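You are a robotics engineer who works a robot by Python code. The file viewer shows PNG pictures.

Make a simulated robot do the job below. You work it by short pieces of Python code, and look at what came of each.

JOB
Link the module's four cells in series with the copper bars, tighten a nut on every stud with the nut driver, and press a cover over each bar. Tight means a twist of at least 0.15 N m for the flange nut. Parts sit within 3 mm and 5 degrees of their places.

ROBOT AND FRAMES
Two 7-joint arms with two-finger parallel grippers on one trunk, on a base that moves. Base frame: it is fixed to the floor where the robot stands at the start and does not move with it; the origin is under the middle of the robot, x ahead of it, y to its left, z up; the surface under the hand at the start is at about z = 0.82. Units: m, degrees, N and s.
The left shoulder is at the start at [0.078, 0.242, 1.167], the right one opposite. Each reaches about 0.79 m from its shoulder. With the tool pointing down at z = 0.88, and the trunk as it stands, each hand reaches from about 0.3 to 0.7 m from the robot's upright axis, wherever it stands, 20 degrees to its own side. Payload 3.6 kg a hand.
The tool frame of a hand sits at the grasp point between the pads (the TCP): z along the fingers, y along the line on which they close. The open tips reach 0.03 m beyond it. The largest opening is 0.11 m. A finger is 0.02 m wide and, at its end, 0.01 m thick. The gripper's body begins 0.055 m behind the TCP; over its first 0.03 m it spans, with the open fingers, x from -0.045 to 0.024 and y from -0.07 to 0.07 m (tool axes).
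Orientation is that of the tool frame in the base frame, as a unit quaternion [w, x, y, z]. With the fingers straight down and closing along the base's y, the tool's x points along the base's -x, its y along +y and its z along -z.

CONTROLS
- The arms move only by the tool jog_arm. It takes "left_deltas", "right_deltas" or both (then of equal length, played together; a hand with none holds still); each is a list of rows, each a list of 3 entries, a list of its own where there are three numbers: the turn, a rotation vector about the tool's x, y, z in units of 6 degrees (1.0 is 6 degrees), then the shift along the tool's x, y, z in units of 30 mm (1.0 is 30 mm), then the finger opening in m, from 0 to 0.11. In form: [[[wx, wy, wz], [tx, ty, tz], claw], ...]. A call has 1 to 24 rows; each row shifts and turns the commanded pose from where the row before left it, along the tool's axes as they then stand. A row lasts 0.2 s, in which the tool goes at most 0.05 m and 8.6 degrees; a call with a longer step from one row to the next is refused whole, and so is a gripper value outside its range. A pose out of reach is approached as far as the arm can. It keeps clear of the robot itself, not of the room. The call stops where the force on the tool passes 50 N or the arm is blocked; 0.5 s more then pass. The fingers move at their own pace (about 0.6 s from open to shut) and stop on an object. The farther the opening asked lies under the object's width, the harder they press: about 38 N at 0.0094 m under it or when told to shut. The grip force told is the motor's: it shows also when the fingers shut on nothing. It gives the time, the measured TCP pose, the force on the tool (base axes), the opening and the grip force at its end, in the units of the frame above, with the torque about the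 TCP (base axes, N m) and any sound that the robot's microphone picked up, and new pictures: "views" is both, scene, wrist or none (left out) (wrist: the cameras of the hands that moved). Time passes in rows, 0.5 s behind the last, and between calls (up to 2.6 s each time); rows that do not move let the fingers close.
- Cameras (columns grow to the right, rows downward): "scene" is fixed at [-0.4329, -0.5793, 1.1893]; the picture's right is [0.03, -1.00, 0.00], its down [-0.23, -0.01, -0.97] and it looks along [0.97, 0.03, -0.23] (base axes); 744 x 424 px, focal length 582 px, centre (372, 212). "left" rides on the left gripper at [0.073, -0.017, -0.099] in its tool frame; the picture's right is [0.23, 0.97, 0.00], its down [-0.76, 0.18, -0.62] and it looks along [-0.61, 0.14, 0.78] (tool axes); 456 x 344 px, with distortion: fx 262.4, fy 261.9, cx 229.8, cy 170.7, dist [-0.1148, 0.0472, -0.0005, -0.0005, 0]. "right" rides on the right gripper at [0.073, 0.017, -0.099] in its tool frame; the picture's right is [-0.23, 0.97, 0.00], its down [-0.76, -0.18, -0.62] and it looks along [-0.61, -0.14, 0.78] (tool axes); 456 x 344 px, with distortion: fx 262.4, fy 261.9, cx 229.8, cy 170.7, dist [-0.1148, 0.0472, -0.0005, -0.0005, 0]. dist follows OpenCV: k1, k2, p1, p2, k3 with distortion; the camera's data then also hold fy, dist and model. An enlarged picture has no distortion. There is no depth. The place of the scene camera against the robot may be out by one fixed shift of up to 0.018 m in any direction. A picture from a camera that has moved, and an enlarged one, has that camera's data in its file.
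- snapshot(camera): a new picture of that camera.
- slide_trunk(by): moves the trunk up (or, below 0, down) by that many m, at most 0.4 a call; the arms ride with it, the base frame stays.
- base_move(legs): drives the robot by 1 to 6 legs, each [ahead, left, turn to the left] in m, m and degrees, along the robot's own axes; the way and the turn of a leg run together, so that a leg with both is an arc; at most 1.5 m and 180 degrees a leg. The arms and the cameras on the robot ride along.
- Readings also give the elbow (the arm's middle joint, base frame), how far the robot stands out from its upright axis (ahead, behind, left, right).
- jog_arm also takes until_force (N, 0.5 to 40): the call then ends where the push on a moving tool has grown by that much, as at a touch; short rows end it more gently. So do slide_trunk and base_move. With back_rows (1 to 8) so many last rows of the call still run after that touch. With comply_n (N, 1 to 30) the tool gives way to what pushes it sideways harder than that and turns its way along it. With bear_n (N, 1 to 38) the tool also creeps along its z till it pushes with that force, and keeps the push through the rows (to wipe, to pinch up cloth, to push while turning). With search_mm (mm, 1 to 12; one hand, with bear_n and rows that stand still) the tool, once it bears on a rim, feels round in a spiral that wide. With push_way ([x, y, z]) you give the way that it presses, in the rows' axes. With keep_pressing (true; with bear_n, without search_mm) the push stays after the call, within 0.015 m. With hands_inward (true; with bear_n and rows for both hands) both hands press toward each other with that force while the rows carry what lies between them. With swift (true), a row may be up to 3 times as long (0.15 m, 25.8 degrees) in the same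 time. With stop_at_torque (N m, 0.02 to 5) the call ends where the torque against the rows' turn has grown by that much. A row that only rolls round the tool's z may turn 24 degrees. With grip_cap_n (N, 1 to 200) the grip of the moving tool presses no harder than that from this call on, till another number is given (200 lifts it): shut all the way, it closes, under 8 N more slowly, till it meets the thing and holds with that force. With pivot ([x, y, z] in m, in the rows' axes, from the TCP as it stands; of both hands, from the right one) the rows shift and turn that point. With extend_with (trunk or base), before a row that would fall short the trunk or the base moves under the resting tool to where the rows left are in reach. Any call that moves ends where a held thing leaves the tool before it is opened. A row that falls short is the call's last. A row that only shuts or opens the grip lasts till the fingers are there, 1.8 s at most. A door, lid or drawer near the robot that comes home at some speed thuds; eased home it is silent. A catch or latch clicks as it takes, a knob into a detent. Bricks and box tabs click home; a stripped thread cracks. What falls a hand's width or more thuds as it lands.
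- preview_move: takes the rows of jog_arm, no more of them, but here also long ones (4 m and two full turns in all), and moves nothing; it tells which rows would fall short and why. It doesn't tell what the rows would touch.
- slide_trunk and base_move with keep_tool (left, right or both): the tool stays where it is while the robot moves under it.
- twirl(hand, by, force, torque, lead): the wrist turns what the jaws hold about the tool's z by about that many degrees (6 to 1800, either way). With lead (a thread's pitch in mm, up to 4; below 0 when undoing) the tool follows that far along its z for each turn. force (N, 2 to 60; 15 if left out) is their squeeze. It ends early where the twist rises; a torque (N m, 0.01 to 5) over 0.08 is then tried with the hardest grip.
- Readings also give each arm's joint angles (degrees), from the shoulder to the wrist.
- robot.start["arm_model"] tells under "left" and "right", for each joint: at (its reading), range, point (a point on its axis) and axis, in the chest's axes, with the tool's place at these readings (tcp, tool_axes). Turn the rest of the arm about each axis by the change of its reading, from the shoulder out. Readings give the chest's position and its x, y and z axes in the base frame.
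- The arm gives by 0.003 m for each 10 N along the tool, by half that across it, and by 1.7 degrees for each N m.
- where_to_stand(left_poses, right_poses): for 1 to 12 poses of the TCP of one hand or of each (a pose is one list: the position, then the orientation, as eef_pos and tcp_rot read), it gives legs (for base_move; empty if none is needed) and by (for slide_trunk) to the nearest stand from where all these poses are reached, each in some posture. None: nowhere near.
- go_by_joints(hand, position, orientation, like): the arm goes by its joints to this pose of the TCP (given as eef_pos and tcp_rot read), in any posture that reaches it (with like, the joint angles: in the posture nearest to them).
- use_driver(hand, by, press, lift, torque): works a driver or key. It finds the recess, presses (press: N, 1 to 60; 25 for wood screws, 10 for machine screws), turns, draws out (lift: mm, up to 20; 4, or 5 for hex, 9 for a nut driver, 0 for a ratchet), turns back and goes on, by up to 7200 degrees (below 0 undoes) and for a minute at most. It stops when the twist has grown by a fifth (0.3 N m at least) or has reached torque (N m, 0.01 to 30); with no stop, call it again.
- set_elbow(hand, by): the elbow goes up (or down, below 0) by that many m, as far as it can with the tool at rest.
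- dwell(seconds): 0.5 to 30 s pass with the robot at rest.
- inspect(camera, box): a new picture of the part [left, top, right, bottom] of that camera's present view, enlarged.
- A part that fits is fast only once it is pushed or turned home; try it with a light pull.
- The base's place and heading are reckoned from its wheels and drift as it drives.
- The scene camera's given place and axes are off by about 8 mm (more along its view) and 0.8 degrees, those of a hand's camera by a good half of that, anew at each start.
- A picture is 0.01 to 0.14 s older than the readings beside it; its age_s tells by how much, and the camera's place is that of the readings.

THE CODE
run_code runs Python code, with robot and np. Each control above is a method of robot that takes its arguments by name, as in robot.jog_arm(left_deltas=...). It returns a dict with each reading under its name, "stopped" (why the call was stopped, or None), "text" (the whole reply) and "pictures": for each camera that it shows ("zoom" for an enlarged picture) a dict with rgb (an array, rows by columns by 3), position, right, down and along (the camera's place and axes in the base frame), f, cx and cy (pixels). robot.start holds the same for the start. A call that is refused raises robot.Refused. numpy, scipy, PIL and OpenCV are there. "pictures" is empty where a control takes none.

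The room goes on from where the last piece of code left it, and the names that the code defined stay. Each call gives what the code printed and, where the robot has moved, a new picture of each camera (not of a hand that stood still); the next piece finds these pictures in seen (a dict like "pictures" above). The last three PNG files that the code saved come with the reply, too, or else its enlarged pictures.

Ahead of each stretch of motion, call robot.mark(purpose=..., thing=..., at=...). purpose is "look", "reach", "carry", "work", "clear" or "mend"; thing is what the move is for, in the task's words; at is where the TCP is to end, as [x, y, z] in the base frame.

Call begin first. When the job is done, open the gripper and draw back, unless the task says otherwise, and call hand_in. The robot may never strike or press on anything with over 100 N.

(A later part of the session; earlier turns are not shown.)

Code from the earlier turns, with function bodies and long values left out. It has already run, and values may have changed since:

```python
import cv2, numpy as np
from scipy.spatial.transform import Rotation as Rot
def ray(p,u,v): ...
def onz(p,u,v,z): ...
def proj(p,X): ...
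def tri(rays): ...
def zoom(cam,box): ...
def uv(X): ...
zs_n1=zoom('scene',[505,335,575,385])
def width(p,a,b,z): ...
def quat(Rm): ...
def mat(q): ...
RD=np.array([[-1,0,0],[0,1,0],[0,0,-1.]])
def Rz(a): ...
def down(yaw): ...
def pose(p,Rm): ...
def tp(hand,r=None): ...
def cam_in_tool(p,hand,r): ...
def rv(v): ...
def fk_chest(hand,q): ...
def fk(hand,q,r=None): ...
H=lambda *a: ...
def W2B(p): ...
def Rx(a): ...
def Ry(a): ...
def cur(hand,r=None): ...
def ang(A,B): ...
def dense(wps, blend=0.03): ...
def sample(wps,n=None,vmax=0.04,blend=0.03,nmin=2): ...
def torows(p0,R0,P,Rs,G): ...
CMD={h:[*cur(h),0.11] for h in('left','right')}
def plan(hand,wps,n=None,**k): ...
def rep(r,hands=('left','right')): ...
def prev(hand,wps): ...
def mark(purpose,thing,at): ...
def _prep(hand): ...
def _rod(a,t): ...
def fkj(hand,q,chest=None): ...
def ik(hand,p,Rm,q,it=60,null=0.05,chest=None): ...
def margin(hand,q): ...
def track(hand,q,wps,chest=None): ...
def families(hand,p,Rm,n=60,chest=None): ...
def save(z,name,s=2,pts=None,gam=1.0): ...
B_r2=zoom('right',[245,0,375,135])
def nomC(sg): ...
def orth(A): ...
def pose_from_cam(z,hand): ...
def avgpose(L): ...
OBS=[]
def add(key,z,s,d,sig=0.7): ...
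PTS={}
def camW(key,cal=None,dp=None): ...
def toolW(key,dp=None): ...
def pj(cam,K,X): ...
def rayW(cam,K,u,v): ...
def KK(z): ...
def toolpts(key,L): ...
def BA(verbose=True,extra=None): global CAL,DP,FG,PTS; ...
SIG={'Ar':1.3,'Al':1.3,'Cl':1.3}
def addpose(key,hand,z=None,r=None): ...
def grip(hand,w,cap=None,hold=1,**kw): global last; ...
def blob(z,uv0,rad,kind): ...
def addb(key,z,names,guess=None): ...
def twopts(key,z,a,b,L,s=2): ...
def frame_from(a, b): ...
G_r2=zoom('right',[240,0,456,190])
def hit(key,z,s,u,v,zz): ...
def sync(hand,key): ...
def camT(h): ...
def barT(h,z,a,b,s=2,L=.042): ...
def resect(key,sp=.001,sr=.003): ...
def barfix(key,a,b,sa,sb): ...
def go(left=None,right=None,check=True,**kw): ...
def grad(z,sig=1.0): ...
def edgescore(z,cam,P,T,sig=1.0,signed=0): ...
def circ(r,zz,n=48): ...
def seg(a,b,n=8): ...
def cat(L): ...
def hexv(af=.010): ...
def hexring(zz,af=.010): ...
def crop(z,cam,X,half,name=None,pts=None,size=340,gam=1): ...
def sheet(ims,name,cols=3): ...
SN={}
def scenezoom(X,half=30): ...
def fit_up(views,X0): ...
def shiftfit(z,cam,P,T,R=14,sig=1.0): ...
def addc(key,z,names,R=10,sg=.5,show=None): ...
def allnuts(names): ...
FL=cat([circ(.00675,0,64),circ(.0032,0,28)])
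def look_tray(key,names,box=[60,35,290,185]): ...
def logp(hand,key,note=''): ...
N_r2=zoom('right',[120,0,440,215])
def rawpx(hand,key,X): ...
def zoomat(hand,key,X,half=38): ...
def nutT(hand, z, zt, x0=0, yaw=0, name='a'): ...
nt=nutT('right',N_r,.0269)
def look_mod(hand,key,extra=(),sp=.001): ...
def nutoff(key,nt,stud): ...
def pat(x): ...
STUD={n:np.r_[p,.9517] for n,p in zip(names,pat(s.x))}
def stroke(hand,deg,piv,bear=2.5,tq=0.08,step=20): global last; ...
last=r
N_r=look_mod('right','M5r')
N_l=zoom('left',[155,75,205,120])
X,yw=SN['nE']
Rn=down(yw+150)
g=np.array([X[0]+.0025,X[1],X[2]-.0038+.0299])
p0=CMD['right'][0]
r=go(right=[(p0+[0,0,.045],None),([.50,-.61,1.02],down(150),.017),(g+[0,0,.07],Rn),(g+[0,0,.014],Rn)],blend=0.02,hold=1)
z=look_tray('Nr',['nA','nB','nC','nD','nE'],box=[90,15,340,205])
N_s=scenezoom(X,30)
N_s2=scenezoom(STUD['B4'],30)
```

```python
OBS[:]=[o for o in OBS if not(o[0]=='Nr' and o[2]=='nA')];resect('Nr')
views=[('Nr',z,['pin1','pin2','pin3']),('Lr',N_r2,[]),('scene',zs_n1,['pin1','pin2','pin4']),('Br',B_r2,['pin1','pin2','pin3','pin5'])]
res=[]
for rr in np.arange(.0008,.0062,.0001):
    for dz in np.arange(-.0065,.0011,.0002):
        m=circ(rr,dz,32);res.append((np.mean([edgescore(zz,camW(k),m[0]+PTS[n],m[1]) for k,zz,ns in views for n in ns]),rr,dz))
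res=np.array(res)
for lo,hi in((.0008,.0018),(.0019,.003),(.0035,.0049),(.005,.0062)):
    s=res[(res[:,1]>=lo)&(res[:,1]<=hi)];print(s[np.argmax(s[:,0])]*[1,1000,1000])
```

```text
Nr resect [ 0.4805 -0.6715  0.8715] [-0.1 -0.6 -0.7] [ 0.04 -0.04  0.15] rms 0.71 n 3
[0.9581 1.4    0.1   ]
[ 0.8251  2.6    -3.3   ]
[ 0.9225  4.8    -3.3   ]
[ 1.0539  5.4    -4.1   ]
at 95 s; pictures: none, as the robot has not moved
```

```python
PEG=cat([circ(.0014,.0001,20),circ(.0048,-.0033,36),circ(.0055,-.0041,36)])
PTS['pin6']=PTS['pin5']+PTS['pin3']-PTS['pin2']
def occluded(hand,key,X,rad):
    p,Rm=toolW(key);o=camT(hand)[0];w=last[hand+'_grip_width']/2
    P=(circ(rad,0,12)[0]+X-p)@Rm
    s=np.linspace(0.02,.995,200)[:,None,None];Q=o+(P[None]-o)*s
    fin=(np.abs(Q[...,0])<.011)&(np.abs(Q[...,1])>w-.0005)&(np.abs(Q[...,1])<w+np.where(Q[...,2]<.012,.016,.012))&(Q[...,2]<.031)&(Q[...,2]>-.06)
    body=(Q[...,0]<.026)&(Q[...,2]<-.053)&(np.abs(Q[...,1])<.08)
    return (fin|body).any()
ONTRAY=['nA','nB','nC','nD','nE']
def look_tray(key,skip=(),hand='right'):
    z=zoom(hand,[195,95,271,171]);addpose(key,hand,z);SIG[key]=2
    names=[n for n in ONTRAY+['pin%d'%i for i in range(1,7)] if n not in skip and not occluded(hand,key,PTS[n],.006)]
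    Z={n:zoomat(hand,key,PTS[n],half=40) for n in names}
    for it,Rr in enumerate((24,6)):
        OBS[:]=[o for o in OBS if o[0]!=key];cam=camW(key);out=[]
        for n,zz in Z.items():
            if zz is None:continue
            X=PTS[n]
            if n in SN: m=cat([hexring(0),circ(.003,0,24)]);m=(m[0]@Rz(SN[n][1]).T,m[1]@Rz(SN[n][1]).T)
            else: m=FL if n[0]=='n' else PEG
            q=pj(cam,KK(zz),X)[0];d,s=shiftfit(zz,cam,m[0]+X,m[1],Rr,sig=1.5)
            OBS.append((key,KK(zz),n,*(q+d),zz['f']/1500*1.5));out.append((n,d.round(1).tolist(),round(float(s),2)))
        resect(key)
    print(out);logp(hand,key);return z
z=look_tray('Nr');sync('right','Nr')
r=go(right=[(g+[0,0,.008],Rn,.017),(g,Rn,.017)],vmax=.004,blend=.002,until_force=4)
z=look_tray('N2r');print((toolW('N2r')[0]-g)*1000)
N_s=scenezoom(X,30);save(z,'a');save(N_s,'b',s=1)
```

```text
Nr resect [ 0.4806 -0.6715  0.8714] [ 0.  -0.6 -0.8] [ 0.04 -0.01  0.2 ] rms 0.41 n 7
Nr resect [ 0.4806 -0.6715  0.8713] [ 0.  -0.6 -0.8] [ 0.05 -0.01  0.2 ] rms 0.39 n 7
[('nB', [-0.2, -0.6], 0.87), ('nC', [-0.4, -0.8], 0.86), ('nD', [-0.3, 0.3], 0.87), ('pin1', [0.3, 1.1], 0.74), ('pin2', [0.0, -0.3], 0.74), ('pin3', [0.5, 0.0], 0.72), ('pin6', [-0.4, 1.2], 0.6)]
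true-cmd [ 0.69 -0.65 -2.48] read-true [ 0.43  0.93 -0.94]
t 96.5 stopped: None
right p [ 0.48   -0.6706  0.8601] err mm [0.1 0.2 0.3] rot [ 0.16 -0.32 -0.06] F [-0.3 -0.2  0.5] M [0.04 0.01 0.  ] w 0.0167 gf 0.0 q [84.7, 73.6, -97.7, 124.7, -132.4, 88.5, 29.0]
  | right joints allow a turn about the tool's z of: [150.0, -210.0]
N2r resect [ 0.48   -0.6705  0.8606] [0.1 0.6 0.6] [ 0.02 -0.02 -0.03] rms 0.38 n 8
N2r resect [ 0.4799 -0.6705  0.8606] [0.1 0.6 0.6] [ 0.01 -0.02 -0.03] rms 0.39 n 8
[('nB', [0.5, -0.7], 0.84), ('nC', [-0.4, -0.8], 0.84), ('nD', [-0.3, -0.2], 0.84), ('nE', [-0.2, 0.4], 0.68), ('pin1', [0.7, 1.2], 0.73), ('pin2', [0.1, -0.6], 0.71), ('pin3', [0.3, -0.6], 0.7), ('pin6', [-0.4, 0.6], 0.62)]
true-cmd [0.04 0.36 0.75] read-true [ 0.04 -0.11 -0.47]
[0.0369 0.3556 0.7492]
at 97 s; pictures: scene, right, a.png, b.png
```

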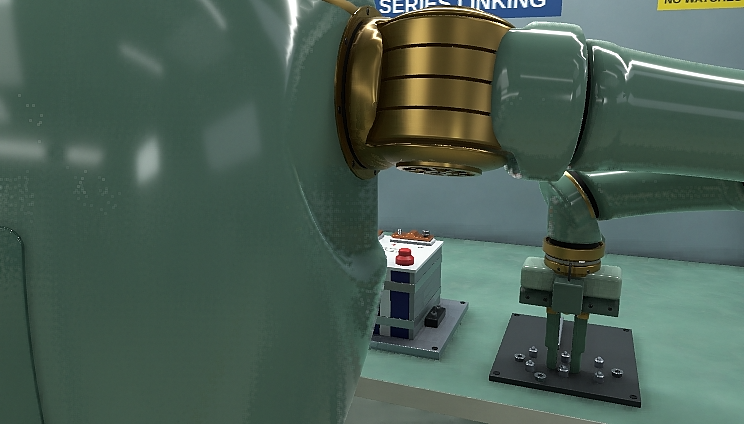

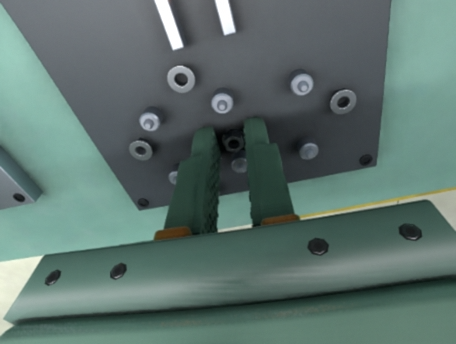

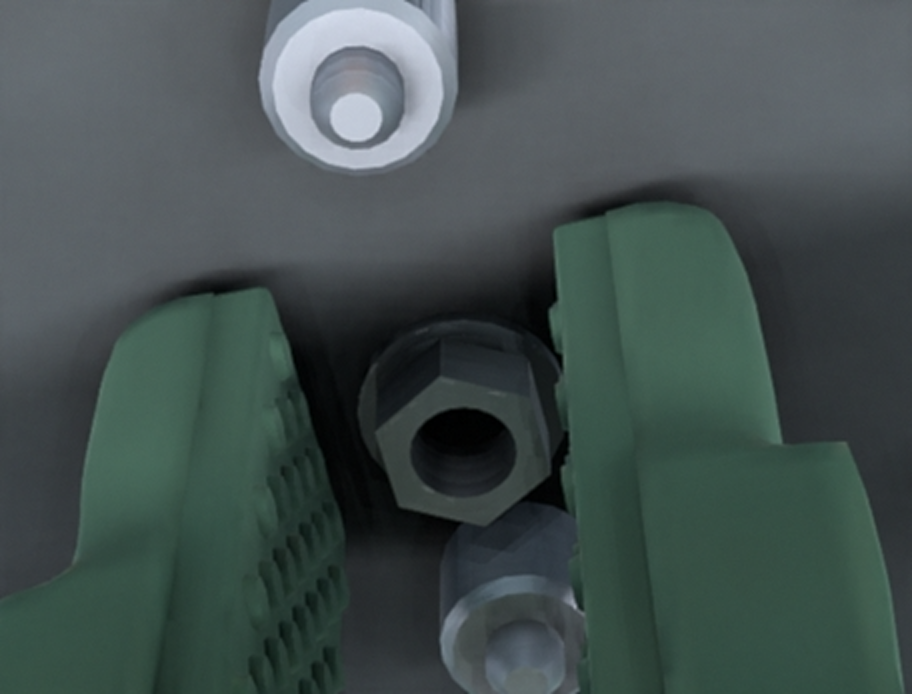

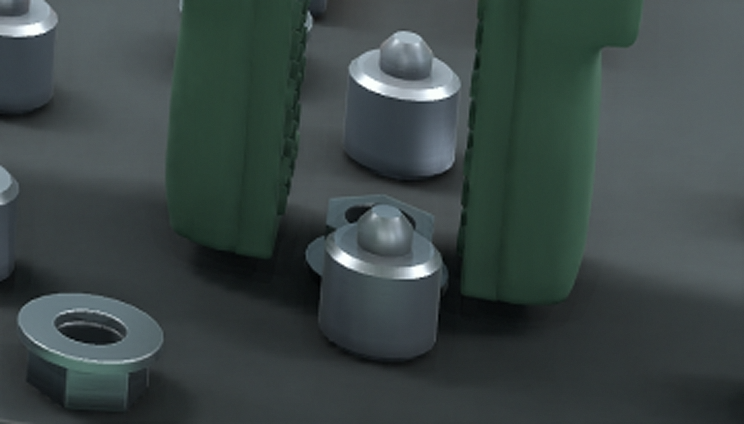

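```python
sync('right','N2r')
r=grip('right',0.0,cap=15)
ONTRAY.remove('nE')
z=look_tray('N3r');zt=toolW('N3r')[0][2]-X[2];print(zt)
nt=nutT('right',z,zt,x0=-.0025,name='c')
if .008<r['right_grip_width']<.0105:
    sync('right','N3r');p0=CMD['right'][0];t=STUD['B3'];Rt=down(330);pt=t+[0,0,.006]-Rt@(nt+[0,0,.006])
    mark('carry','second nut',pt-[0,0,.008])
    r=go(right=[(p0+[.001,0,.04],None),([.52,-.60,1.02],down(240)),([pt[0],pt[1]-.02,1.035],down(315)),(pt,Rt)],blend=.02,hold=1)
    z=look_mod('right','Or');nt=nutT('right',z,zt,x0=nt[0]);d=nutoff('Or',nt,'B3')
```

```text
t 97.3 stopped: None
right p [ 0.4803 -0.6709  0.8605] err mm [ 0.4 -0.4 -0.1] rot [-0.01  0.28  0.03] F [0.2 1.  1.1] M [ 0.   -0.01  0.03] w 0.0094 gf 22.8 q [84.8, 73.3, -97.7, 124.4, -132.2, 89.1, 28.6]
  | right joints allow a turn about the tool's z of: [150.0, -210.0]
N3r resect [ 0.4801 -0.6708  0.8608] [-0.2 -0.1  0.4] [-0.04  0.05  0.01] rms 0.45 n 7
N3r resect [ 0.4801 -0.6708  0.8609] [-0.2 -0.1  0.5] [-0.04  0.05  0.01] rms 0.43 n 7
[('nB', [0.0, -0.8], 0.84), ('nC', [-0.6, -0.7], 0.84), ('nD', [-0.4, -0.1], 0.84), ('pin1', [0.5, 1.6], 0.72), ('pin2', [0.4, -0.2], 0.69), ('pin3', [0.5, 0.0], 0.69), ('pin6', [-0.5, 0.0], 0.62)]
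true-cmd [ 0.18 -0.31  0.28] read-true [ 0.19 -0.11 -0.35]
0.02713080062448492
nut top in tool [-3.1  -0.18 27.13] 0.62
t 103.1 stopped: None
right p [ 0.6114 -0.4104  0.9917] err mm [0.2 1.3 0.9] rot [-0.25 -0.21 -0.13] F [-0.2  0.2 -0.2] M [-0.01 -0.01 -0.02] w 0.0093 gf 22.8 q [109.1, 20.4, -101.0, 91.2, -111.4, 99.1, -111.5]
  | right joints allow a turn about the tool's z of: [310.0, -60.0]
Or resect [ 0.6118 -0.4112  0.9918] [ 0.7 -0.   0.5] [-0.06  0.06 -0.03] rms 0.45 n 5
[('p1', [0.01, 0.09], 47), ('p3', [0.07, -0.1], 47), ('m2', [-0.01, -0.03], 27), ('m3', [-0.04, 0.03], 27), ('m4', [-0.0, 0.0], 27)]
Or resect [ 0.6118 -0.4112  0.9918] [ 0.7 -0.   0.5] [-0.06  0.06 -0.03] rms 0.45 n 5
true-cmd [0.59 0.44 0.99] read-true [-0.43  0.84 -0.12]
nut top in tool [-3.16 -0.16 27.13] 0.67
nut bottom - stud top [0.66 0.32 6.99] tilt deg [ 0.01 -0.17]
at 103 s; pictures: scene, right, c.png, a.png
```

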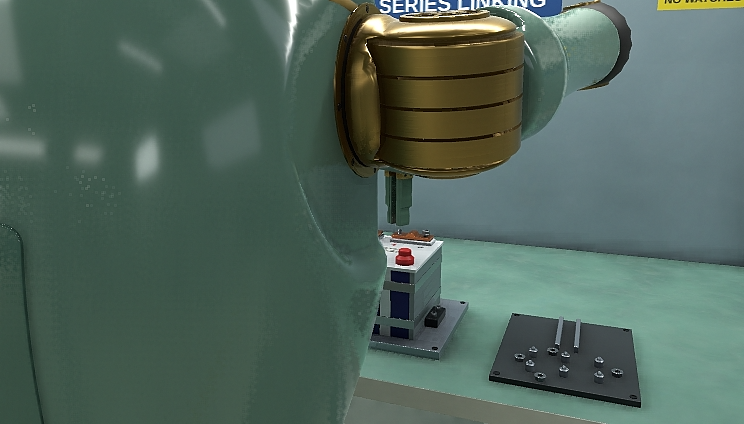

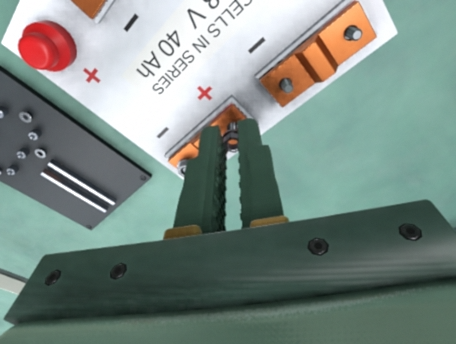

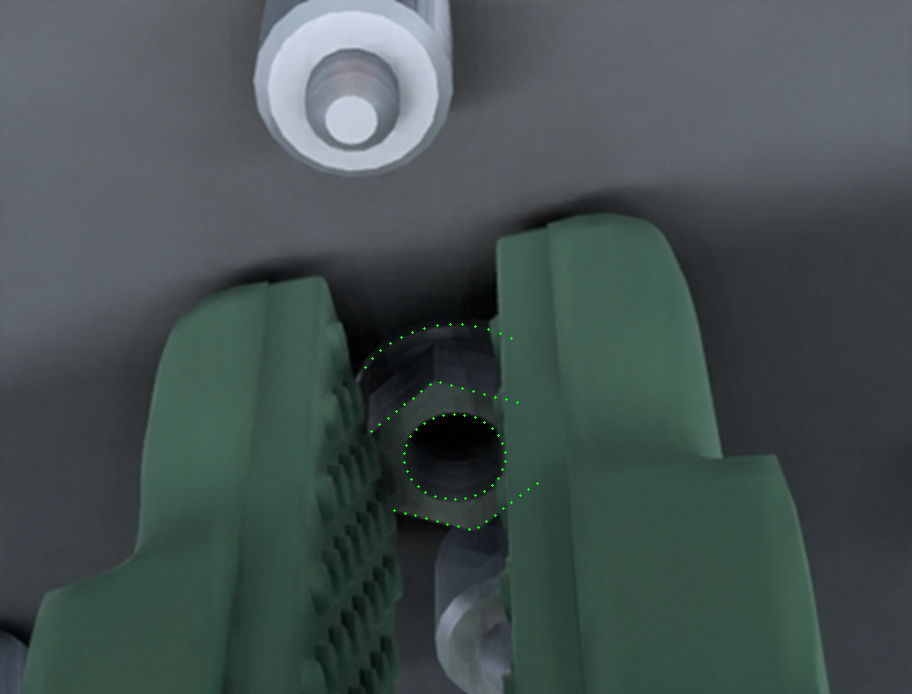

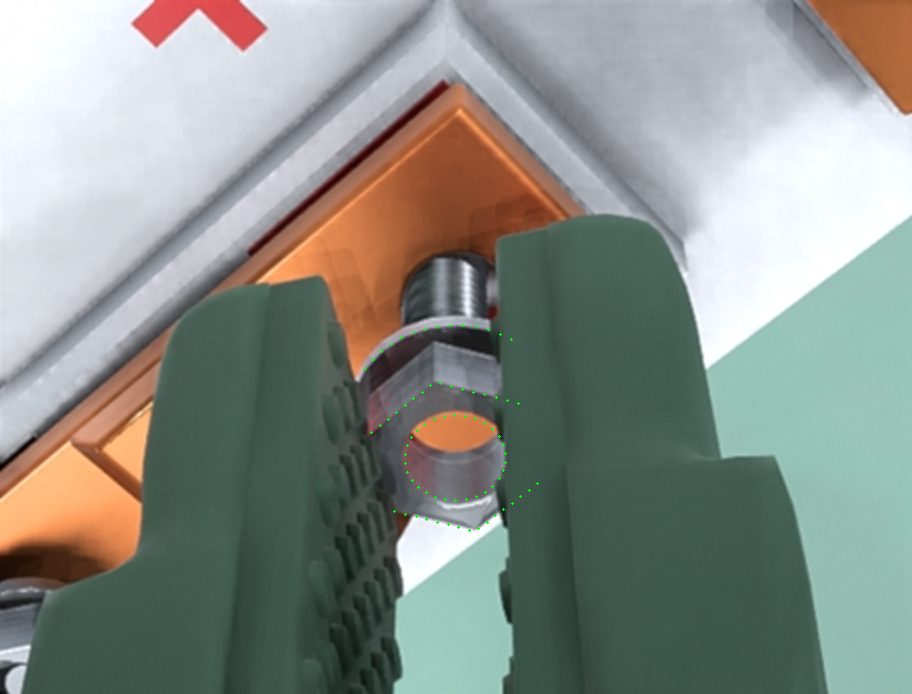

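```python
nt=np.array([-.0030,-.0001,.0271])
kid=[0]
def K_(h): kid[0]+=1;return 'k%d%s'%(kid[0],h[0])
def seat(hand,key,stud,nt):
    for i in range(3):
        d=nutoff(key,nt,stud);sync(hand,key)
        if np.linalg.norm(d[:2])<.00055 and d[2]<.002:break
        Rm=CMD[hand][1];ax=np.cross(Rm[:,2],[0,0,-1.]);R2=rv(ax)@Rm if i==0 else Rm
        nb=STUD[stud]+[0,0,.0009]
        go(**{hand:[(nb-R2@(nt+[0,0,.006]),R2)]},vmax=.003,hold=1)
        key=K_(hand);z=look_mod(hand,key)
    else: raise RuntimeError('not centred')
    r=go(**{hand:[(CMD[hand][0]-d+[0,0,-.004],None)]},vmax=.001,until_force=3)
    key=K_(hand);z=look_mod(hand,key);d=nutoff(key,nt,stud);sync(hand,key)
    return key,z,d
key,z,d=seat('right','Or','B3',nt)
save(z,'a')
if d[2]<-.0014:
    mark('work','second nut',CMD['right'][0]+[0,0,-.001])
    r=stroke('right',240,[nt[0],nt[1],.03])
    key=K_('r');z=look_mod('right',key);d=nutoff(key,nt,'B3');nutT('right',z,nt[2],x0=nt[0],name='c')
N_s=scenezoom(STUD['B3'],30);save(N_s,'b',s=1)
```

```text
nut bottom - stud top [0.55 0.45 7.02] tilt deg [ 0.01 -0.17]
t 104.2 stopped: None
right p [ 0.6105 -0.4104  0.9849] err mm [-0.7  1.4 -0.8] rot [-0.13 -0.1  -0.18] F [ 0.6 -0.6  0.1] M [0.01 0.   0.  ] w 0.0093 gf 22.0 q [108.4, 20.4, -101.3, 91.4, -111.8, 98.5, -111.0]
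  | right joints allow a turn about the tool's z of: [310.0, -60.0]
k1r resect [ 0.6116 -0.4116  0.9854] [ 0.6 -0.2 -0.1] [-0.07  0.05  0.02] rms 0.44 n 5
[('p1', [-0.0, 0.1], 47), ('p3', [0.04, -0.09], 47), ('m2', [-0.01, -0.05], 27), ('m3', [-0.01, 0.04], 27), ('m4', [0.0, -0.01], 27)]
k1r resect [ 0.6116 -0.4116  0.9854] [ 0.6 -0.2 -0.1] [-0.07  0.05  0.02] rms 0.44 n 5
true-cmd [ 0.28  0.14 -0.32] read-true [-1.02  1.28 -0.48]
nut bottom - stud top [0.28 0.05 0.59] tilt deg [ 0.01 -0.14]
t 106.2 stopped: stopped in row 7 (right hand): the force on the tool changed by as much as was asked; the commanded pose now lies on the row's line, as far along as the tool got
right p [ 0.611  -0.4111  0.9835] err mm [-0.3  0.5  2.7] rot [-0.1  -0.08 -0.11] F [-1.1 -0.8  1.3] M [-0.03  0.02  0.01] w 0.0093 gf 22.1 q [108.2, 20.4, -101.4, 91.4, -111.9, 98.3, -110.8]
  | right joints allow a turn about the tool's z of: [310.0, -60.0]
  | stopped in row 7 (right hand): the force on the tool changed by as much as was asked; the commanded pose now lies on the row's line, as far along as the tool got
k2r resect [ 0.6109 -0.4113  0.9831] [ 0.1  0.3 -0.3] [-0.03  0.11  0.08] rms 0.48 n 5
[('p1', [0.0, 0.1], 47), ('p3', [0.06, -0.11], 48), ('m2', [-0.0, -0.01], 27), ('m3', [-0.03, 0.03], 27), ('m4', [0.01, -0.04], 27)]
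k2r resect [ 0.6109 -0.4113  0.9831] [ 0.1  0.3 -0.3] [-0.03  0.11  0.08] rms 0.48 n 5
true-cmd [-0.1  -0.18 -0.41] read-true [0.1  0.18 0.41]
nut bottom - stud top [-0.36  0.28 -1.7 ] tilt deg [-0.   -0.29]
t 109.2 stopped: None
right p [ 0.614  -0.4158  0.9831] err mm [ 0.6  0.1 -0. ] rot [ 0.15 -0.19  0.13] F [ 0.9 -3.1  2.4] M [-0.13 -0.03  0.02] w 0.0091 gf 22.1 q [89.7, 20.9, -76.5, 91.4, -142.6, 124.4, 114.7]
  | right joints allow a turn about the tool's z of: [70.0, -300.0]
k3r resect [ 0.6138 -0.4169  0.9822] [ 0.3 -0.4 -0.6] [ 0.03 -0.1   0.07] rms 0.43 n 6
[('p1', [-0.01, -0.02], 47), ('p2', [0.02, -0.01], 47), ('p3', [0.08, -0.1], 48), ('m1', [-0.05, -0.01], 27), ('m2', [-0.02, 0.08], 27), ('m4', [-0.03, 0.05], 26)]
k3r resect [ 0.6138 -0.4169  0.9822] [ 0.3 -0.4 -0.6] [ 0.03 -0.1   0.07] rms 0.44 n 6
true-cmd [ 0.48 -0.97 -0.91] read-true [0.16 1.06 0.91]
nut bottom - stud top [ 0.22 -0.59 -2.62] tilt deg [ 0.18 -0.1 ]
nut top in tool [-3.41 -0.22 27.1 ] 0.74
at 109 s; pictures: scene, right, a.png, c.png, b.png
```

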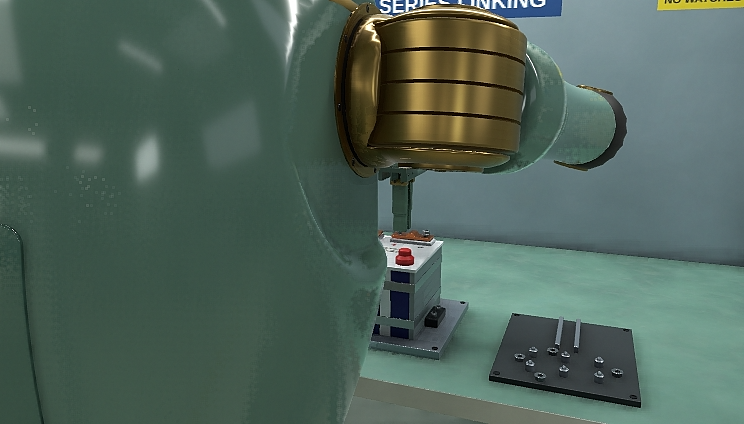

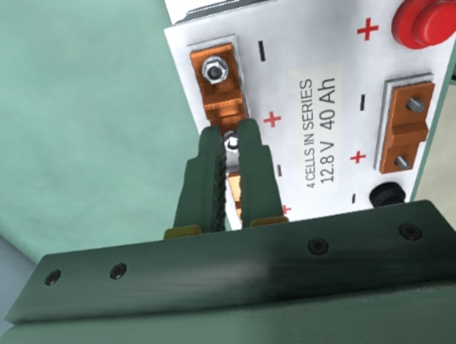

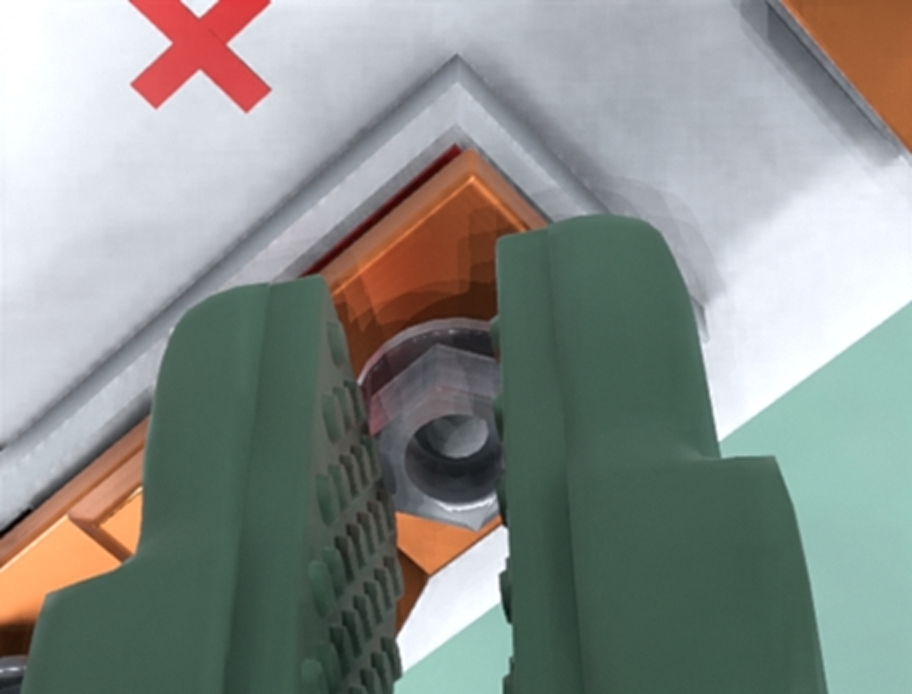

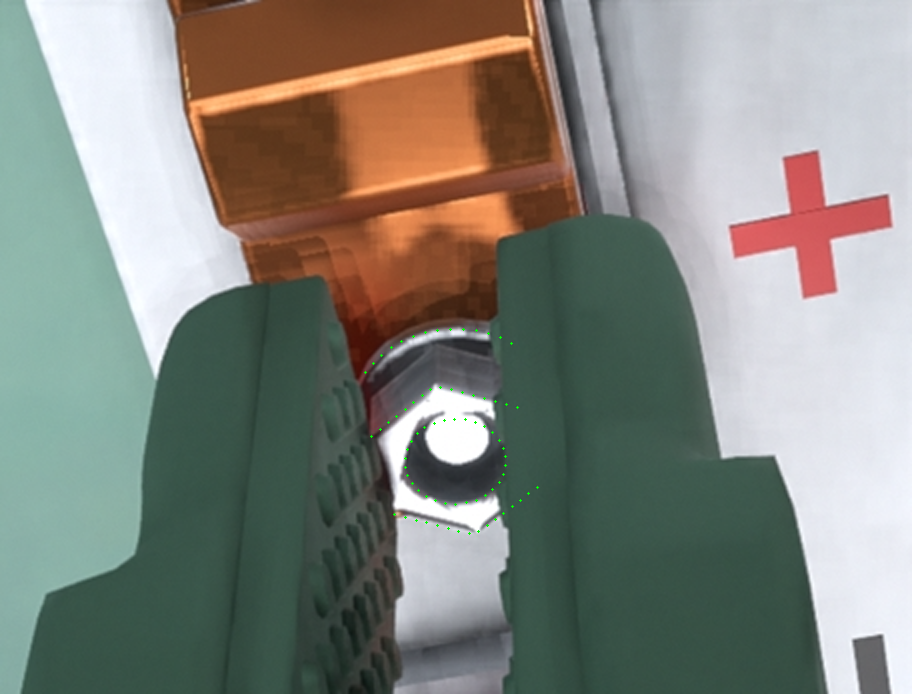

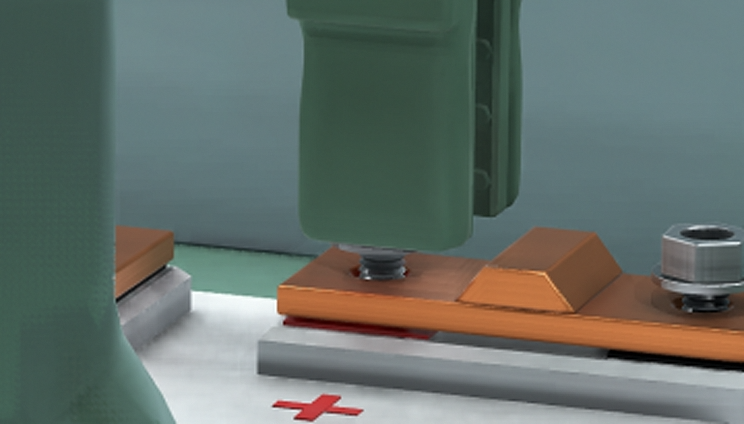

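```python
def rollrows(deg,w,step=23):
    n=int(np.ceil(abs(deg)/step))+1;a=np.minimum(np.minimum(np.arange(1,n+1),np.arange(n,0,-1)),2.);a=a/a.sum()*deg
    return [[[0,0,float(x/6)],[0,0,0],w] for x in a]
def restroke(hand,key,stud,deg=240,dz=0):
    global last
    sync(hand,key);p,Rm=CMD[hand][:2];tg=np.r_[STUD[stud][:2],p[2]+dz]
    rows=[[[0,0,0],[0,0,0],.017]]+torows(p,Rm,[tg],[Rm],[.017])+rollrows(-deg,.017)
    r=robot.jog_arm(**{hand+'_deltas':rows});last=r;CMD[hand]=[tg,Rm@Rz(-deg),.017];rep(r,[hand])
    key=K_(hand);z=look_mod(hand,key);sync(hand,key);save(z,'a')
    e=np.r_[STUD[stud][:2],tg[2]]-CMD[hand][0]
    if np.linalg.norm(e[:2])>.0007: go(**{hand:[(CMD[hand][0]+e,None,.014)]},vmax=.003)
    r=grip(hand,0.0,cap=12)
    key=K_(hand);z=look_mod(hand,key);sync(hand,key);z0=CMD[hand][0][2]
    pv=CMD[hand][1].T@(STUD[stud]-CMD[hand][0])
    r=stroke(hand,deg,[pv[0],pv[1],.03],bear=2)
    key=K_(hand);z=look_mod(hand,key);sync(hand,key);print('sank mm',round((z0-CMD[hand][0][2])*1000,2),'tcp z',CMD[hand][0][2]);save(z,'c')
    return key
key=restroke('right',key,'B3')
N_s=scenezoom(STUD['B3'],30);save(N_s,'b',s=1)
```

```text
t 112.7 stopped: None
right p [ 0.6134 -0.4133  0.9812] err mm [-0.4  0.1 -1. ] rot [0.21 0.05 0.23] F [ 0.4 -0.9  0.7] M [ 0.03  0.   -0.01] w 0.0176 gf 0.1 q [110.6, 20.1, -104.6, 91.1, -108.0, 94.7, -110.5]
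  | right joints allow a turn about the tool's z of: [310.0, -60.0]
k4r resect [ 0.6141 -0.4127  0.9814] [ 0.8  0.4 -0.2] [0.02 0.11 0.1 ] rms 0.52 n 5
[('p1', [-0.01, 0.09], 47), ('p3', [0.07, -0.09], 48), ('m2', [0.01, 0.0], 27), ('m3', [-0.06, 0.03], 27), ('m4', [0.0, -0.09], 27)]
k4r resect [ 0.6141 -0.4127  0.9814] [ 0.8  0.4 -0.2] [0.03 0.12 0.1 ] rms 0.53 n 5
true-cmd [ 0.33  0.65 -0.76] read-true [-0.71 -0.55 -0.23]
t 114.2 stopped: None
right p [ 0.614  -0.4132  0.982 ] err mm [ 0.2  0.2 -0.2] rot [0.09 0.03 0.06] F [-0.   0.9 -0.5] M [-0.03 -0.02  0.02] w 0.0135 gf 0.0 q [110.7, 20.3, -104.6, 91.1, -107.9, 94.8, -110.7]
  | right joints allow a turn about the tool's z of: [310.0, -60.0]
t 115.0 stopped: None
right p [ 0.614  -0.4128  0.9822] err mm [0.2 0.6 0. ] rot [0.21 0.02 0.06] F [1.6 1.1 0.3] M [ 0.04 -0.02  0.01] w 0.0094 gf 15.0 q [110.7, 20.3, -104.6, 91.3, -107.9, 94.7, -110.6]
  | right joints allow a turn about the tool's z of: [310.0, -60.0]
k5r resect [ 0.6141 -0.4133  0.9822] [ 0.5 -0.2 -0.1] [0.   0.08 0.  ] rms 0.48 n 5
[('p1', [-0.01, 0.07], 47), ('p3', [0.07, -0.09], 47), ('m2', [0.01, -0.01], 27), ('m3', [-0.06, 0.03], 27), ('m4', [0.01, -0.04], 27)]
k5r resect [ 0.6141 -0.4133  0.9822] [ 0.5 -0.2 -0.1] [0.   0.08 0.  ] rms 0.48 n 5
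true-cmd [0.29 0.05 0.05] read-true [-0.11  0.56 -0.04]
t 118.1 stopped: None
right p [ 0.6131 -0.4129  0.9817] err mm [-0.5  0.4 -0.5] rot [-0.37 -0.38 -0.32] F [2.4 0.7 0.9] M [ 0.01 -0.03  0.02] w 0.0094 gf 15.6 q [93.9, 21.0, -82.0, 91.4, -135.5, 118.5, 119.2]
  | right joints allow a turn about the tool's z of: [70.0, -300.0]
k6r resect [ 0.6137 -0.4131  0.9813] [ 0.7  0.1 -0.2] [-0.2  -0.13 -0.12] rms 0.53 n 6
[('p1', [0.03, -0.02], 47), ('p2', [-0.0, -0.0], 47), ('p3', [0.06, -0.14], 48), ('m1', [-0.12, 0.07], 27), ('m2', [-0.0, 0.07], 27), ('m4', [-0.04, 0.03], 26)]
k6r resect [ 0.6137 -0.4131  0.9813] [ 0.7  0.1 -0.2] [-0.2  -0.13 -0.12] rms 0.53 n 6
true-cmd [ 0.11  0.08 -0.39] read-true [-0.61  0.27  0.39]
sank mm 0.93 tcp z 0.9813085146251183
at 118 s; pictures: scene, right, a.png, c.png, b.png
```

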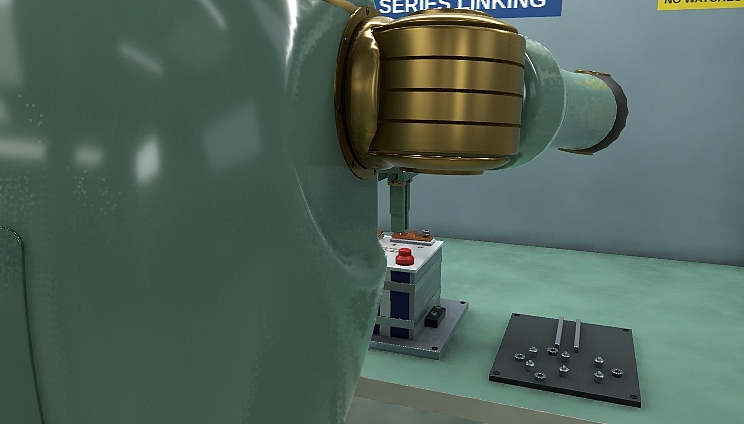

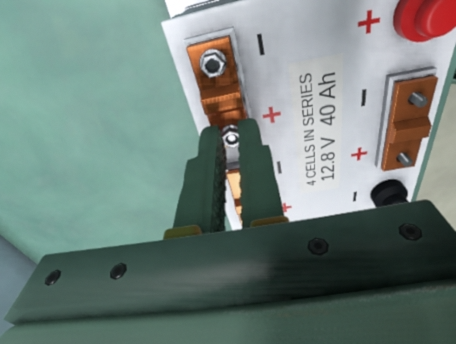

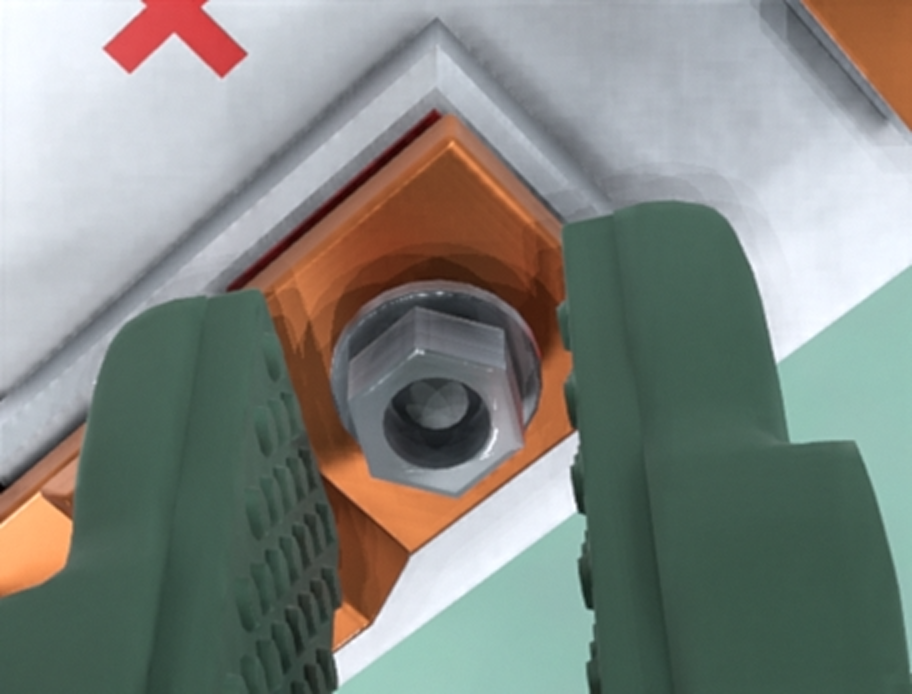

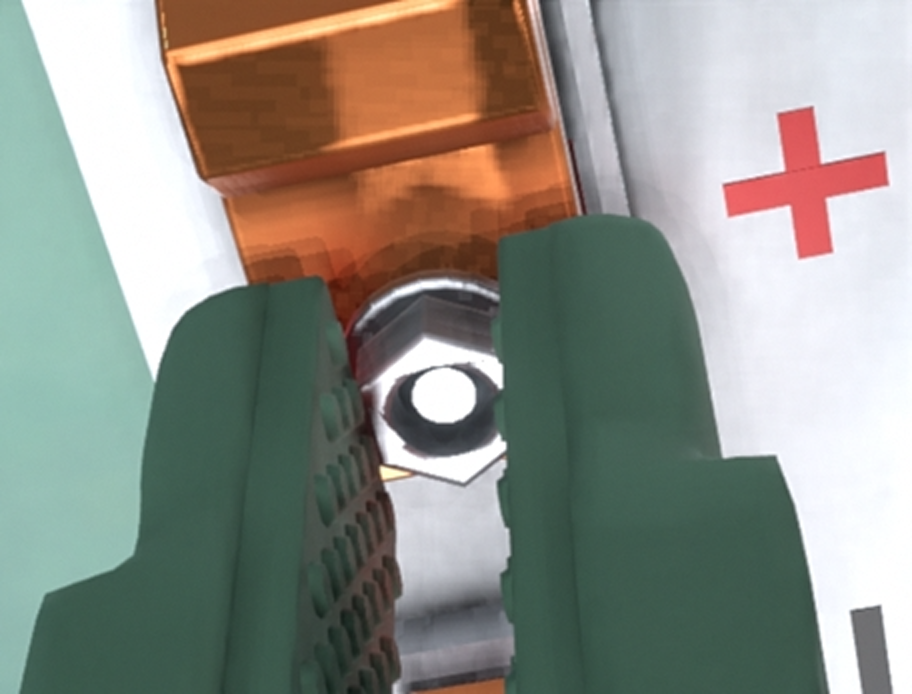

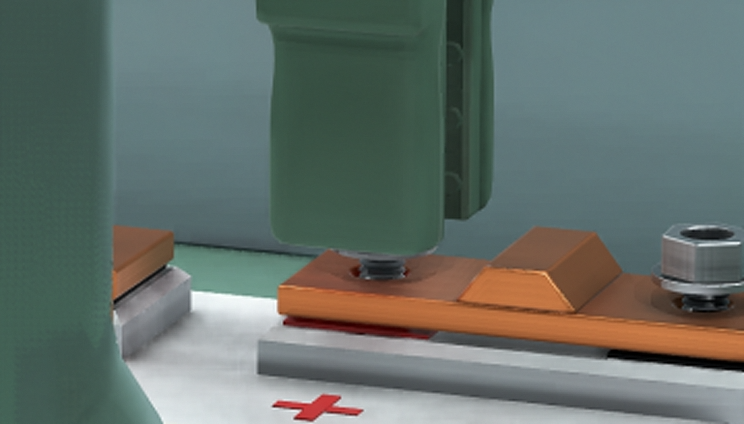

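```python
def fit_down(n,views):
    X=PTS[n];best=[]
    def model(yw,cam):
        Vx=hexv()@Rz(yw).T;L=[];e=cam[0]-X
        vis=[(Vx[i]+Vx[i+1])@e>0.0002*np.linalg.norm(e) for i in range(6)]
        for i in range(6):
            if vis[i]:L.append(seg(Vx[i]+[0,0,-.0059],Vx[i+1]+[0,0,-.0059],8))
            if vis[i] or vis[i-1]:L.append(seg(Vx[i]+[0,0,-.0059],Vx[i]+[0,0,-.003],6))
        return cat(L)
    sh=[]
    for k,z in views:
        cam=camW(k);d,s=shiftfit(z,cam,FL[0]+X,FL[1],6,1.5);z2=dict(z);z2['cx']+=d[0];z2['cy']+=d[1];sh.append((cam,z2))
    for yw in np.arange(0,60,1.):
        best.append((sum(edgescore(z,cam,model(yw,cam)[0]+X,model(yw,cam)[1],1.3) for cam,z in sh),yw))
    yw=max(best)[1]
    return yw,[crop(z,cam,X-[0,0,.002],.010,pts=model(yw,cam)[0]+X,gam=.6,size=300) for cam,z in sh]
HEX={};ims=[]
for n in('nA','nB','nC','nD'):
    zz=scenezoom(PTS[n],40);HEX[n],im=fit_down(n,[('scene',zz),('Gr',G_r2)]);ims+=im
print(HEX);sheet(ims,'a',cols=4)
qL=np.array(last['left_joint angles']);qR=np.array(last['right_joint angles'])
for hp in([.50,-.56,1.08],[.54,-.52,1.08],[.55,-.56,1.06]):
    hp=np.array(hp)
    for pl in(0,90,180):
        w,mm,out=track('left',qL,[CMD['left'][:2],(hp+[0,.06,0],Rx(-90)@down(pl/2)),(hp+[0,.03,0],Rx(-90)@down(pl)),([.508,-.41,1.02],down((pl+260)/2)),([.508,-.41,.98],down(260))]);print('L',hp,pl,round(w,4),round(mm),*out[1],*out[-1])
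    for ph in(90,180,270):
        w,mm,out=track('right',qR,[CMD['right'][:2],([.49,-.66,.9],down(180)),(hp+[0,-.08,0],Rx(90)@down(ph)),(hp+[0,-.03,0],Rx(90)@down(ph))]);print('R',hp,ph,round(w,4),round(mm),*out[-1])
```

```text
{'nA': np.float64(15.0), 'nB': np.float64(23.0), 'nC': np.float64(37.0), 'nD': np.float64(7.0)}
L [ 0.5  -0.56  1.08] 0 0.056 0 [  73.   13.  -78.  107. -112.   14.  -99.] [ 0.47 -0.06  1.03] [ 108.    1.  -98.   95. -112.   98.  144.] [ 0.5  -0.12  1.21]
L [ 0.5  -0.56  1.08] 90 0.0 9 [  64.   11.  -69.  107. -111.   24.  -22.] [ 0.45 -0.07  0.99] [ 108.    1.  -98.   95. -112.   98.  144.] [ 0.5  -0.12  1.21]
L [ 0.5  -0.56  1.08] 180 0.0 19 [  61.   10.  -66.  107. -112.   27.   66.] [ 0.44 -0.07  0.98] [ 108.    1.  -98.   95. -112.   97.  144.] [ 0.5  -0.12  1.21]
R [ 0.5  -0.56  1.08] 90 0.0 18 [ 65.  83. -70. 112. -23.  73.  57.] [ 0.24 -0.89  1.14]
R [ 0.5  -0.56  1.08] 180 0.0 18 [ 66.  83. -70. 112. -23.  74. -33.] [ 0.24 -0.89  1.14]
R [ 0.5  -0.56  1.08] 270 0.0 13 [  67.   83.  -71.  112.  -23.   74. -123.] [ 0.24 -0.89  1.14]
L [ 0.54 -0.52  1.08] 0 0.0282 0 [  66.   17.  -67.  104.  -86.   25. -133.] [ 0.45 -0.03  1.01] [ 108.    1.  -98.   95. -112.   98.  144.] [ 0.5  -0.12  1.21]
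L [ 0.54 -0.52  1.08] 90 0.0019 0 [ 74.  20. -77. 104. -70.  15. -49.] [ 0.47 -0.02  1.04] [ 108.    1.  -99.   95. -111.   97.  144.] [ 0.5  -0.12  1.21]
L [ 0.54 -0.52  1.08] 180 0.0 10 [ 81.  21. -85. 104. -39.   9.  18.] [ 0.48 -0.02  1.08] [ 111.    1. -101.   95. -108.   94.  145.] [ 0.49 -0.13  1.22]
R [ 0.54 -0.52  1.08] 90 0.0 18 [ 67.  73. -68. 108. -26.  67.  65.] [ 0.28 -0.87  1.11]
R [ 0.54 -0.52  1.08] 180 0.0 18 [ 66.  73. -66. 108. -27.  67. -25.] [ 0.28 -0.87  1.11]
R [ 0.54 -0.52  1.08] 270 0.0 14 [  62.   72.  -62.  108.  -29.   67. -113.] [ 0.28 -0.87  1.11]
L [ 0.55 -0.56  1.06] 0 0.0378 0 [  64.    9.  -67.   95.  -85.   26. -140.] [ 0.45 -0.08  1.  ] [ 108.    1.  -98.   95. -112.   98.  144.] [ 0.5  -0.12  1.21]
L [ 0.55 -0.56  1.06] 90 0.0098 0 [ 71.  12. -76.  95. -68.  17. -56.] [ 0.47 -0.06  1.03] [ 108.    1.  -99.   95. -111.   97.  144.] [ 0.5  -0.12  1.21]
L [ 0.55 -0.56  1.06] 180 0.0 10 [ 78.  13. -84.  95. -40.  11.  14.] [ 0.48 -0.06  1.06] [ 111.    1. -101.   95. -108.   94.  145.] [ 0.49 -0.13  1.22]
R [ 0.55 -0.56  1.06] 90 0.0 18 [ 66.  73. -69. 100. -28.  77.  58.] [ 0.28 -0.87  1.11]
R [ 0.55 -0.56  1.06] 180 0.0 18 [ 64.  73. -67. 100. -29.  77. -32.] [ 0.28 -0.87  1.11]
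R [ 0.55 -0.56  1.06] 270 0.0 15 [  59.   72.  -60.  100.  -31.   78. -120.] [ 0.28 -0.87  1.1 ]
at 118 s; pictures: a.png
```

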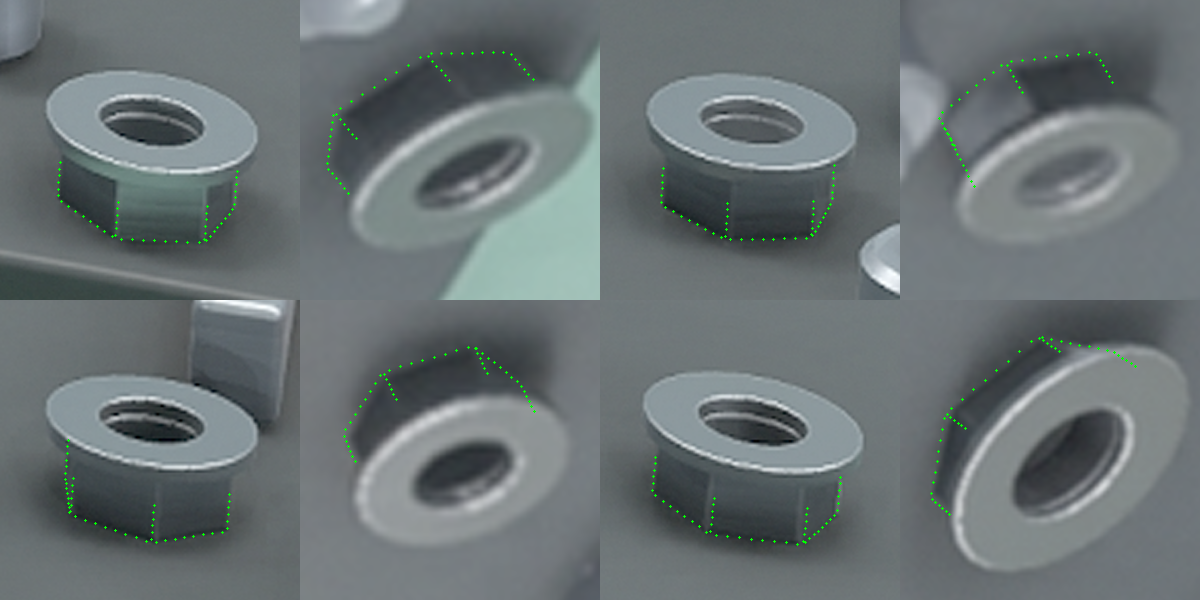

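```python
def hframes(tilt,ph,pl,az=0):
    Q=Rz(az)@Rx(tilt)
    return Q@Rx(90)@down(ph),Q@Rx(-90)@down(pl)
for hp in([.50,-.55,1.07],[.52,-.54,1.08]):
  hp=np.array(hp)
  for tilt,az in((25,0),(35,0),(25,-15),(45,0)):
    for ph,pl in((180,90),(90,180)):
        RA,RB=hframes(tilt,ph,pl,az)
        w,mm,out=track('left',qL,[CMD['left'][:2],(hp-RB[:,2]*.12,RB),(hp-RB[:,2]*.03,RB),([.508,-.41,1.02],down(200)),([.508,-.41,.98],down(235))]);print('L',hp,tilt,az,pl,round(w,4),round(mm),*out[1],out[-1][0][-1])
        w,mm,out=track('right',qR,[CMD['right'][:2],([.49,-.66,.9],down(180)),(hp-RA[:,2]*.1,RA),(hp-RA[:,2]*.03,RA)]);print('   R',ph,round(w,4),round(mm),*out[-1])
def room(n,psi,w=.019):
    X=PTS[n];Rm=down(psi);out=[]
    obst=[(PTS['pin%d'%i],.0055) for i in range(1,7)]+[(PTS[m],.007) for m in ONTRAY if m!=n]+[(np.array([u,v,.83]),.0025) for u in np.arange(.5335,.6,.002) for v in(-.6605,-.6825)]
    for P,r_ in obst:
        q=np.abs(Rm.T@(P-X))[:2];dd=np.maximum([q[0]-.0102,max(q[1]-(w/2+.0115),.0067-q[1])],0);out.append(np.linalg.norm(dd)-r_)
    return min(out)*1000
for n in ONTRAY: print(n,[(HEX[n]+60*k,round(room(n,HEX[n]+60*k),1)) for k in(1,2,3,4)])
print(hit('Nr',z,2,0,0,.8374) is None)
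```

```text
L [ 0.5  -0.55  1.07] 25 0 90 0.0 19 [  93.   12.  -85.  107. -113.   36.    1.] [ 0.5  -0.06  1.14] 120.0
   R 180 0.0 18 [ 49.  73. -67. 106.  -8.  85. -58.] [ 0.26 -0.87  1.09]
L [ 0.5  -0.55  1.07] 25 0 180 0.0 19 [  94.   12.  -86.  107. -112.   35.   92.] [ 0.5  -0.06  1.14] 120.0
   R 90 0.0 18 [ 51.  74. -69. 106.  -8.  85.  31.] [ 0.26 -0.87  1.09]
L [ 0.5  -0.55  1.07] 35 0 90 0.0 19 [ 101.    9.  -86.  104. -107.   46.   -3.] [ 0.5  -0.08  1.18] 120.0
   R 180 0.0 18 [ 43.  68. -63. 104.  -6.  91. -65.] [ 0.27 -0.86  1.06]
L [ 0.5  -0.55  1.07] 35 0 180 0.0 19 [ 101.    9.  -86.  104. -107.   45.   88.] [ 0.5  -0.08  1.18] 120.0
   R 90 0.0 18 [ 47.  69. -68. 104.  -5.  92.  23.] [ 0.27 -0.86  1.06]
L [ 0.5  -0.55  1.07] 25 -15 90 0.0 19 [ 90.  10. -80.  95. -81.  46. -44.] [ 0.5  -0.08  1.12] 120.0
   R 180 0.0 18 [ 48.  81. -72. 117.  10.  72. -73.] [ 0.23 -0.88  1.11]
L [ 0.5  -0.55  1.07] 25 -15 180 0.0 19 [ 92.  10. -82.  95. -78.  44.  45.] [ 0.5  -0.07  1.13] 120.0
   R 90 0.0 18 [ 44.  80. -68. 117.   9.  71.  18.] [ 0.23 -0.88  1.11]
L [ 0.5  -0.55  1.07] 45 0 90 0.0 18 [ 106.    4.  -87.   99. -102.   56.   -8.] [ 0.5  -0.11  1.21] 120.0
   R 180 0.0 18 [ 37.  62. -59. 102.  -6.  97. -69.] [ 0.27 -0.84  1.02]
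L [ 0.5  -0.55  1.07] 45 0 180 0.0 18 [ 106.    4.  -87.   99. -103.   56.   82.] [ 0.5  -0.11  1.21] 120.0
   R 90 0.0 18 [ 42.  63. -66. 102.  -4.  98.  17.] [ 0.28 -0.85  1.04]
L [ 0.52 -0.54  1.08] 25 0 90 0.0 19 [  95.   14.  -84.  105. -105.   36.   -7.] [ 0.5  -0.05  1.14] 120.0
   R 180 0.0 18 [ 51.  70. -65. 104.  -8.  82. -54.] [ 0.28 -0.87  1.08]
L [ 0.52 -0.54  1.08] 25 0 180 0.0 19 [  97.   14.  -86.  105. -103.   33.   84.] [ 0.5  -0.05  1.16] 120.0
   R 90 0.0 18 [ 54.  70. -69. 104.  -7.  82.  35.] [ 0.28 -0.87  1.08]
L [ 0.52 -0.54  1.08] 35 0 90 0.0 19 [ 101.   10.  -84.  101. -102.   47.  -10.] [ 0.5  -0.07  1.18] 120.0
   R 180 0.0 18 [ 45.  65. -62. 102.  -6.  88. -61.] [ 0.28 -0.85  1.05]
L [ 0.52 -0.54  1.08] 35 0 180 0.0 19 [ 101.   10.  -85.  101. -101.   46.   81.] [ 0.5  -0.07  1.18] 120.0
   R 90 0.0 18 [ 49.  66. -67. 102.  -4.  89.  27.] [ 0.29 -0.86  1.06]
L [ 0.52 -0.54  1.08] 25 -15 90 0.0 19 [ 90.  10. -78.  92. -78.  50. -50.] [ 0.5  -0.07  1.12] 120.0
   R 180 0.0 18 [ 50.  77. -70. 115.  11.  68. -69.] [ 0.25 -0.88  1.1 ]
L [ 0.52 -0.54  1.08] 25 -15 180 0.0 19 [ 92.  11. -81.  92. -75.  47.  39.] [ 0.5  -0.07  1.13] 120.0
   R 90 0.0 18 [ 46.  77. -66. 115.  10.  67.  22.] [ 0.25 -0.88  1.1 ]
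L [ 0.52 -0.54  1.08] 45 0 90 0.0 19 [106.   6. -85.  96. -99.  58. -14.] [ 0.5  -0.1   1.21] 120.0
   R 180 0.0 18 [ 40.  59. -58. 100.  -5.  93. -65.] [ 0.28 -0.84  1.02]
L [ 0.52 -0.54  1.08] 45 0 180 0.0 19 [106.   6. -85.  96. -99.  58.  76.] [ 0.5  -0.1   1.21] 120.0
   R 90 0.0 18 [ 45.  60. -65. 100.  -3.  95.  21.] [ 0.29 -0.84  1.03]
nA [(np.float64(75.0), np.float64(3.0)), (np.float64(135.0), np.float64(-2.7)), (np.float64(195.0), np.float64(3.7)), (np.float64(255.0), np.float64(3.0))]
nB [(np.float64(83.0), np.float64(-3.0)), (np.float64(143.0), np.float64(-1.1)), (np.float64(203.0), np.float64(-5.5)), (np.float64(263.0), np.float64(-3.0))]
nC [(np.float64(97.0), np.float64(-2.5)), (np.float64(157.0), np.float64(-5.2)), (np.float64(217.0), np.float64(-2.5)), (np.float64(277.0), np.float64(-2.5))]
nD [(np.float64(67.0), np.float64(3.8)), (np.float64(127.0), np.float64(-1.3)), (np.float64(187.0), np.float64(2.6)), (np.float64(247.0), np.float64(3.8))]
False
at 118 s; pictures: none, as the robot has not moved
```

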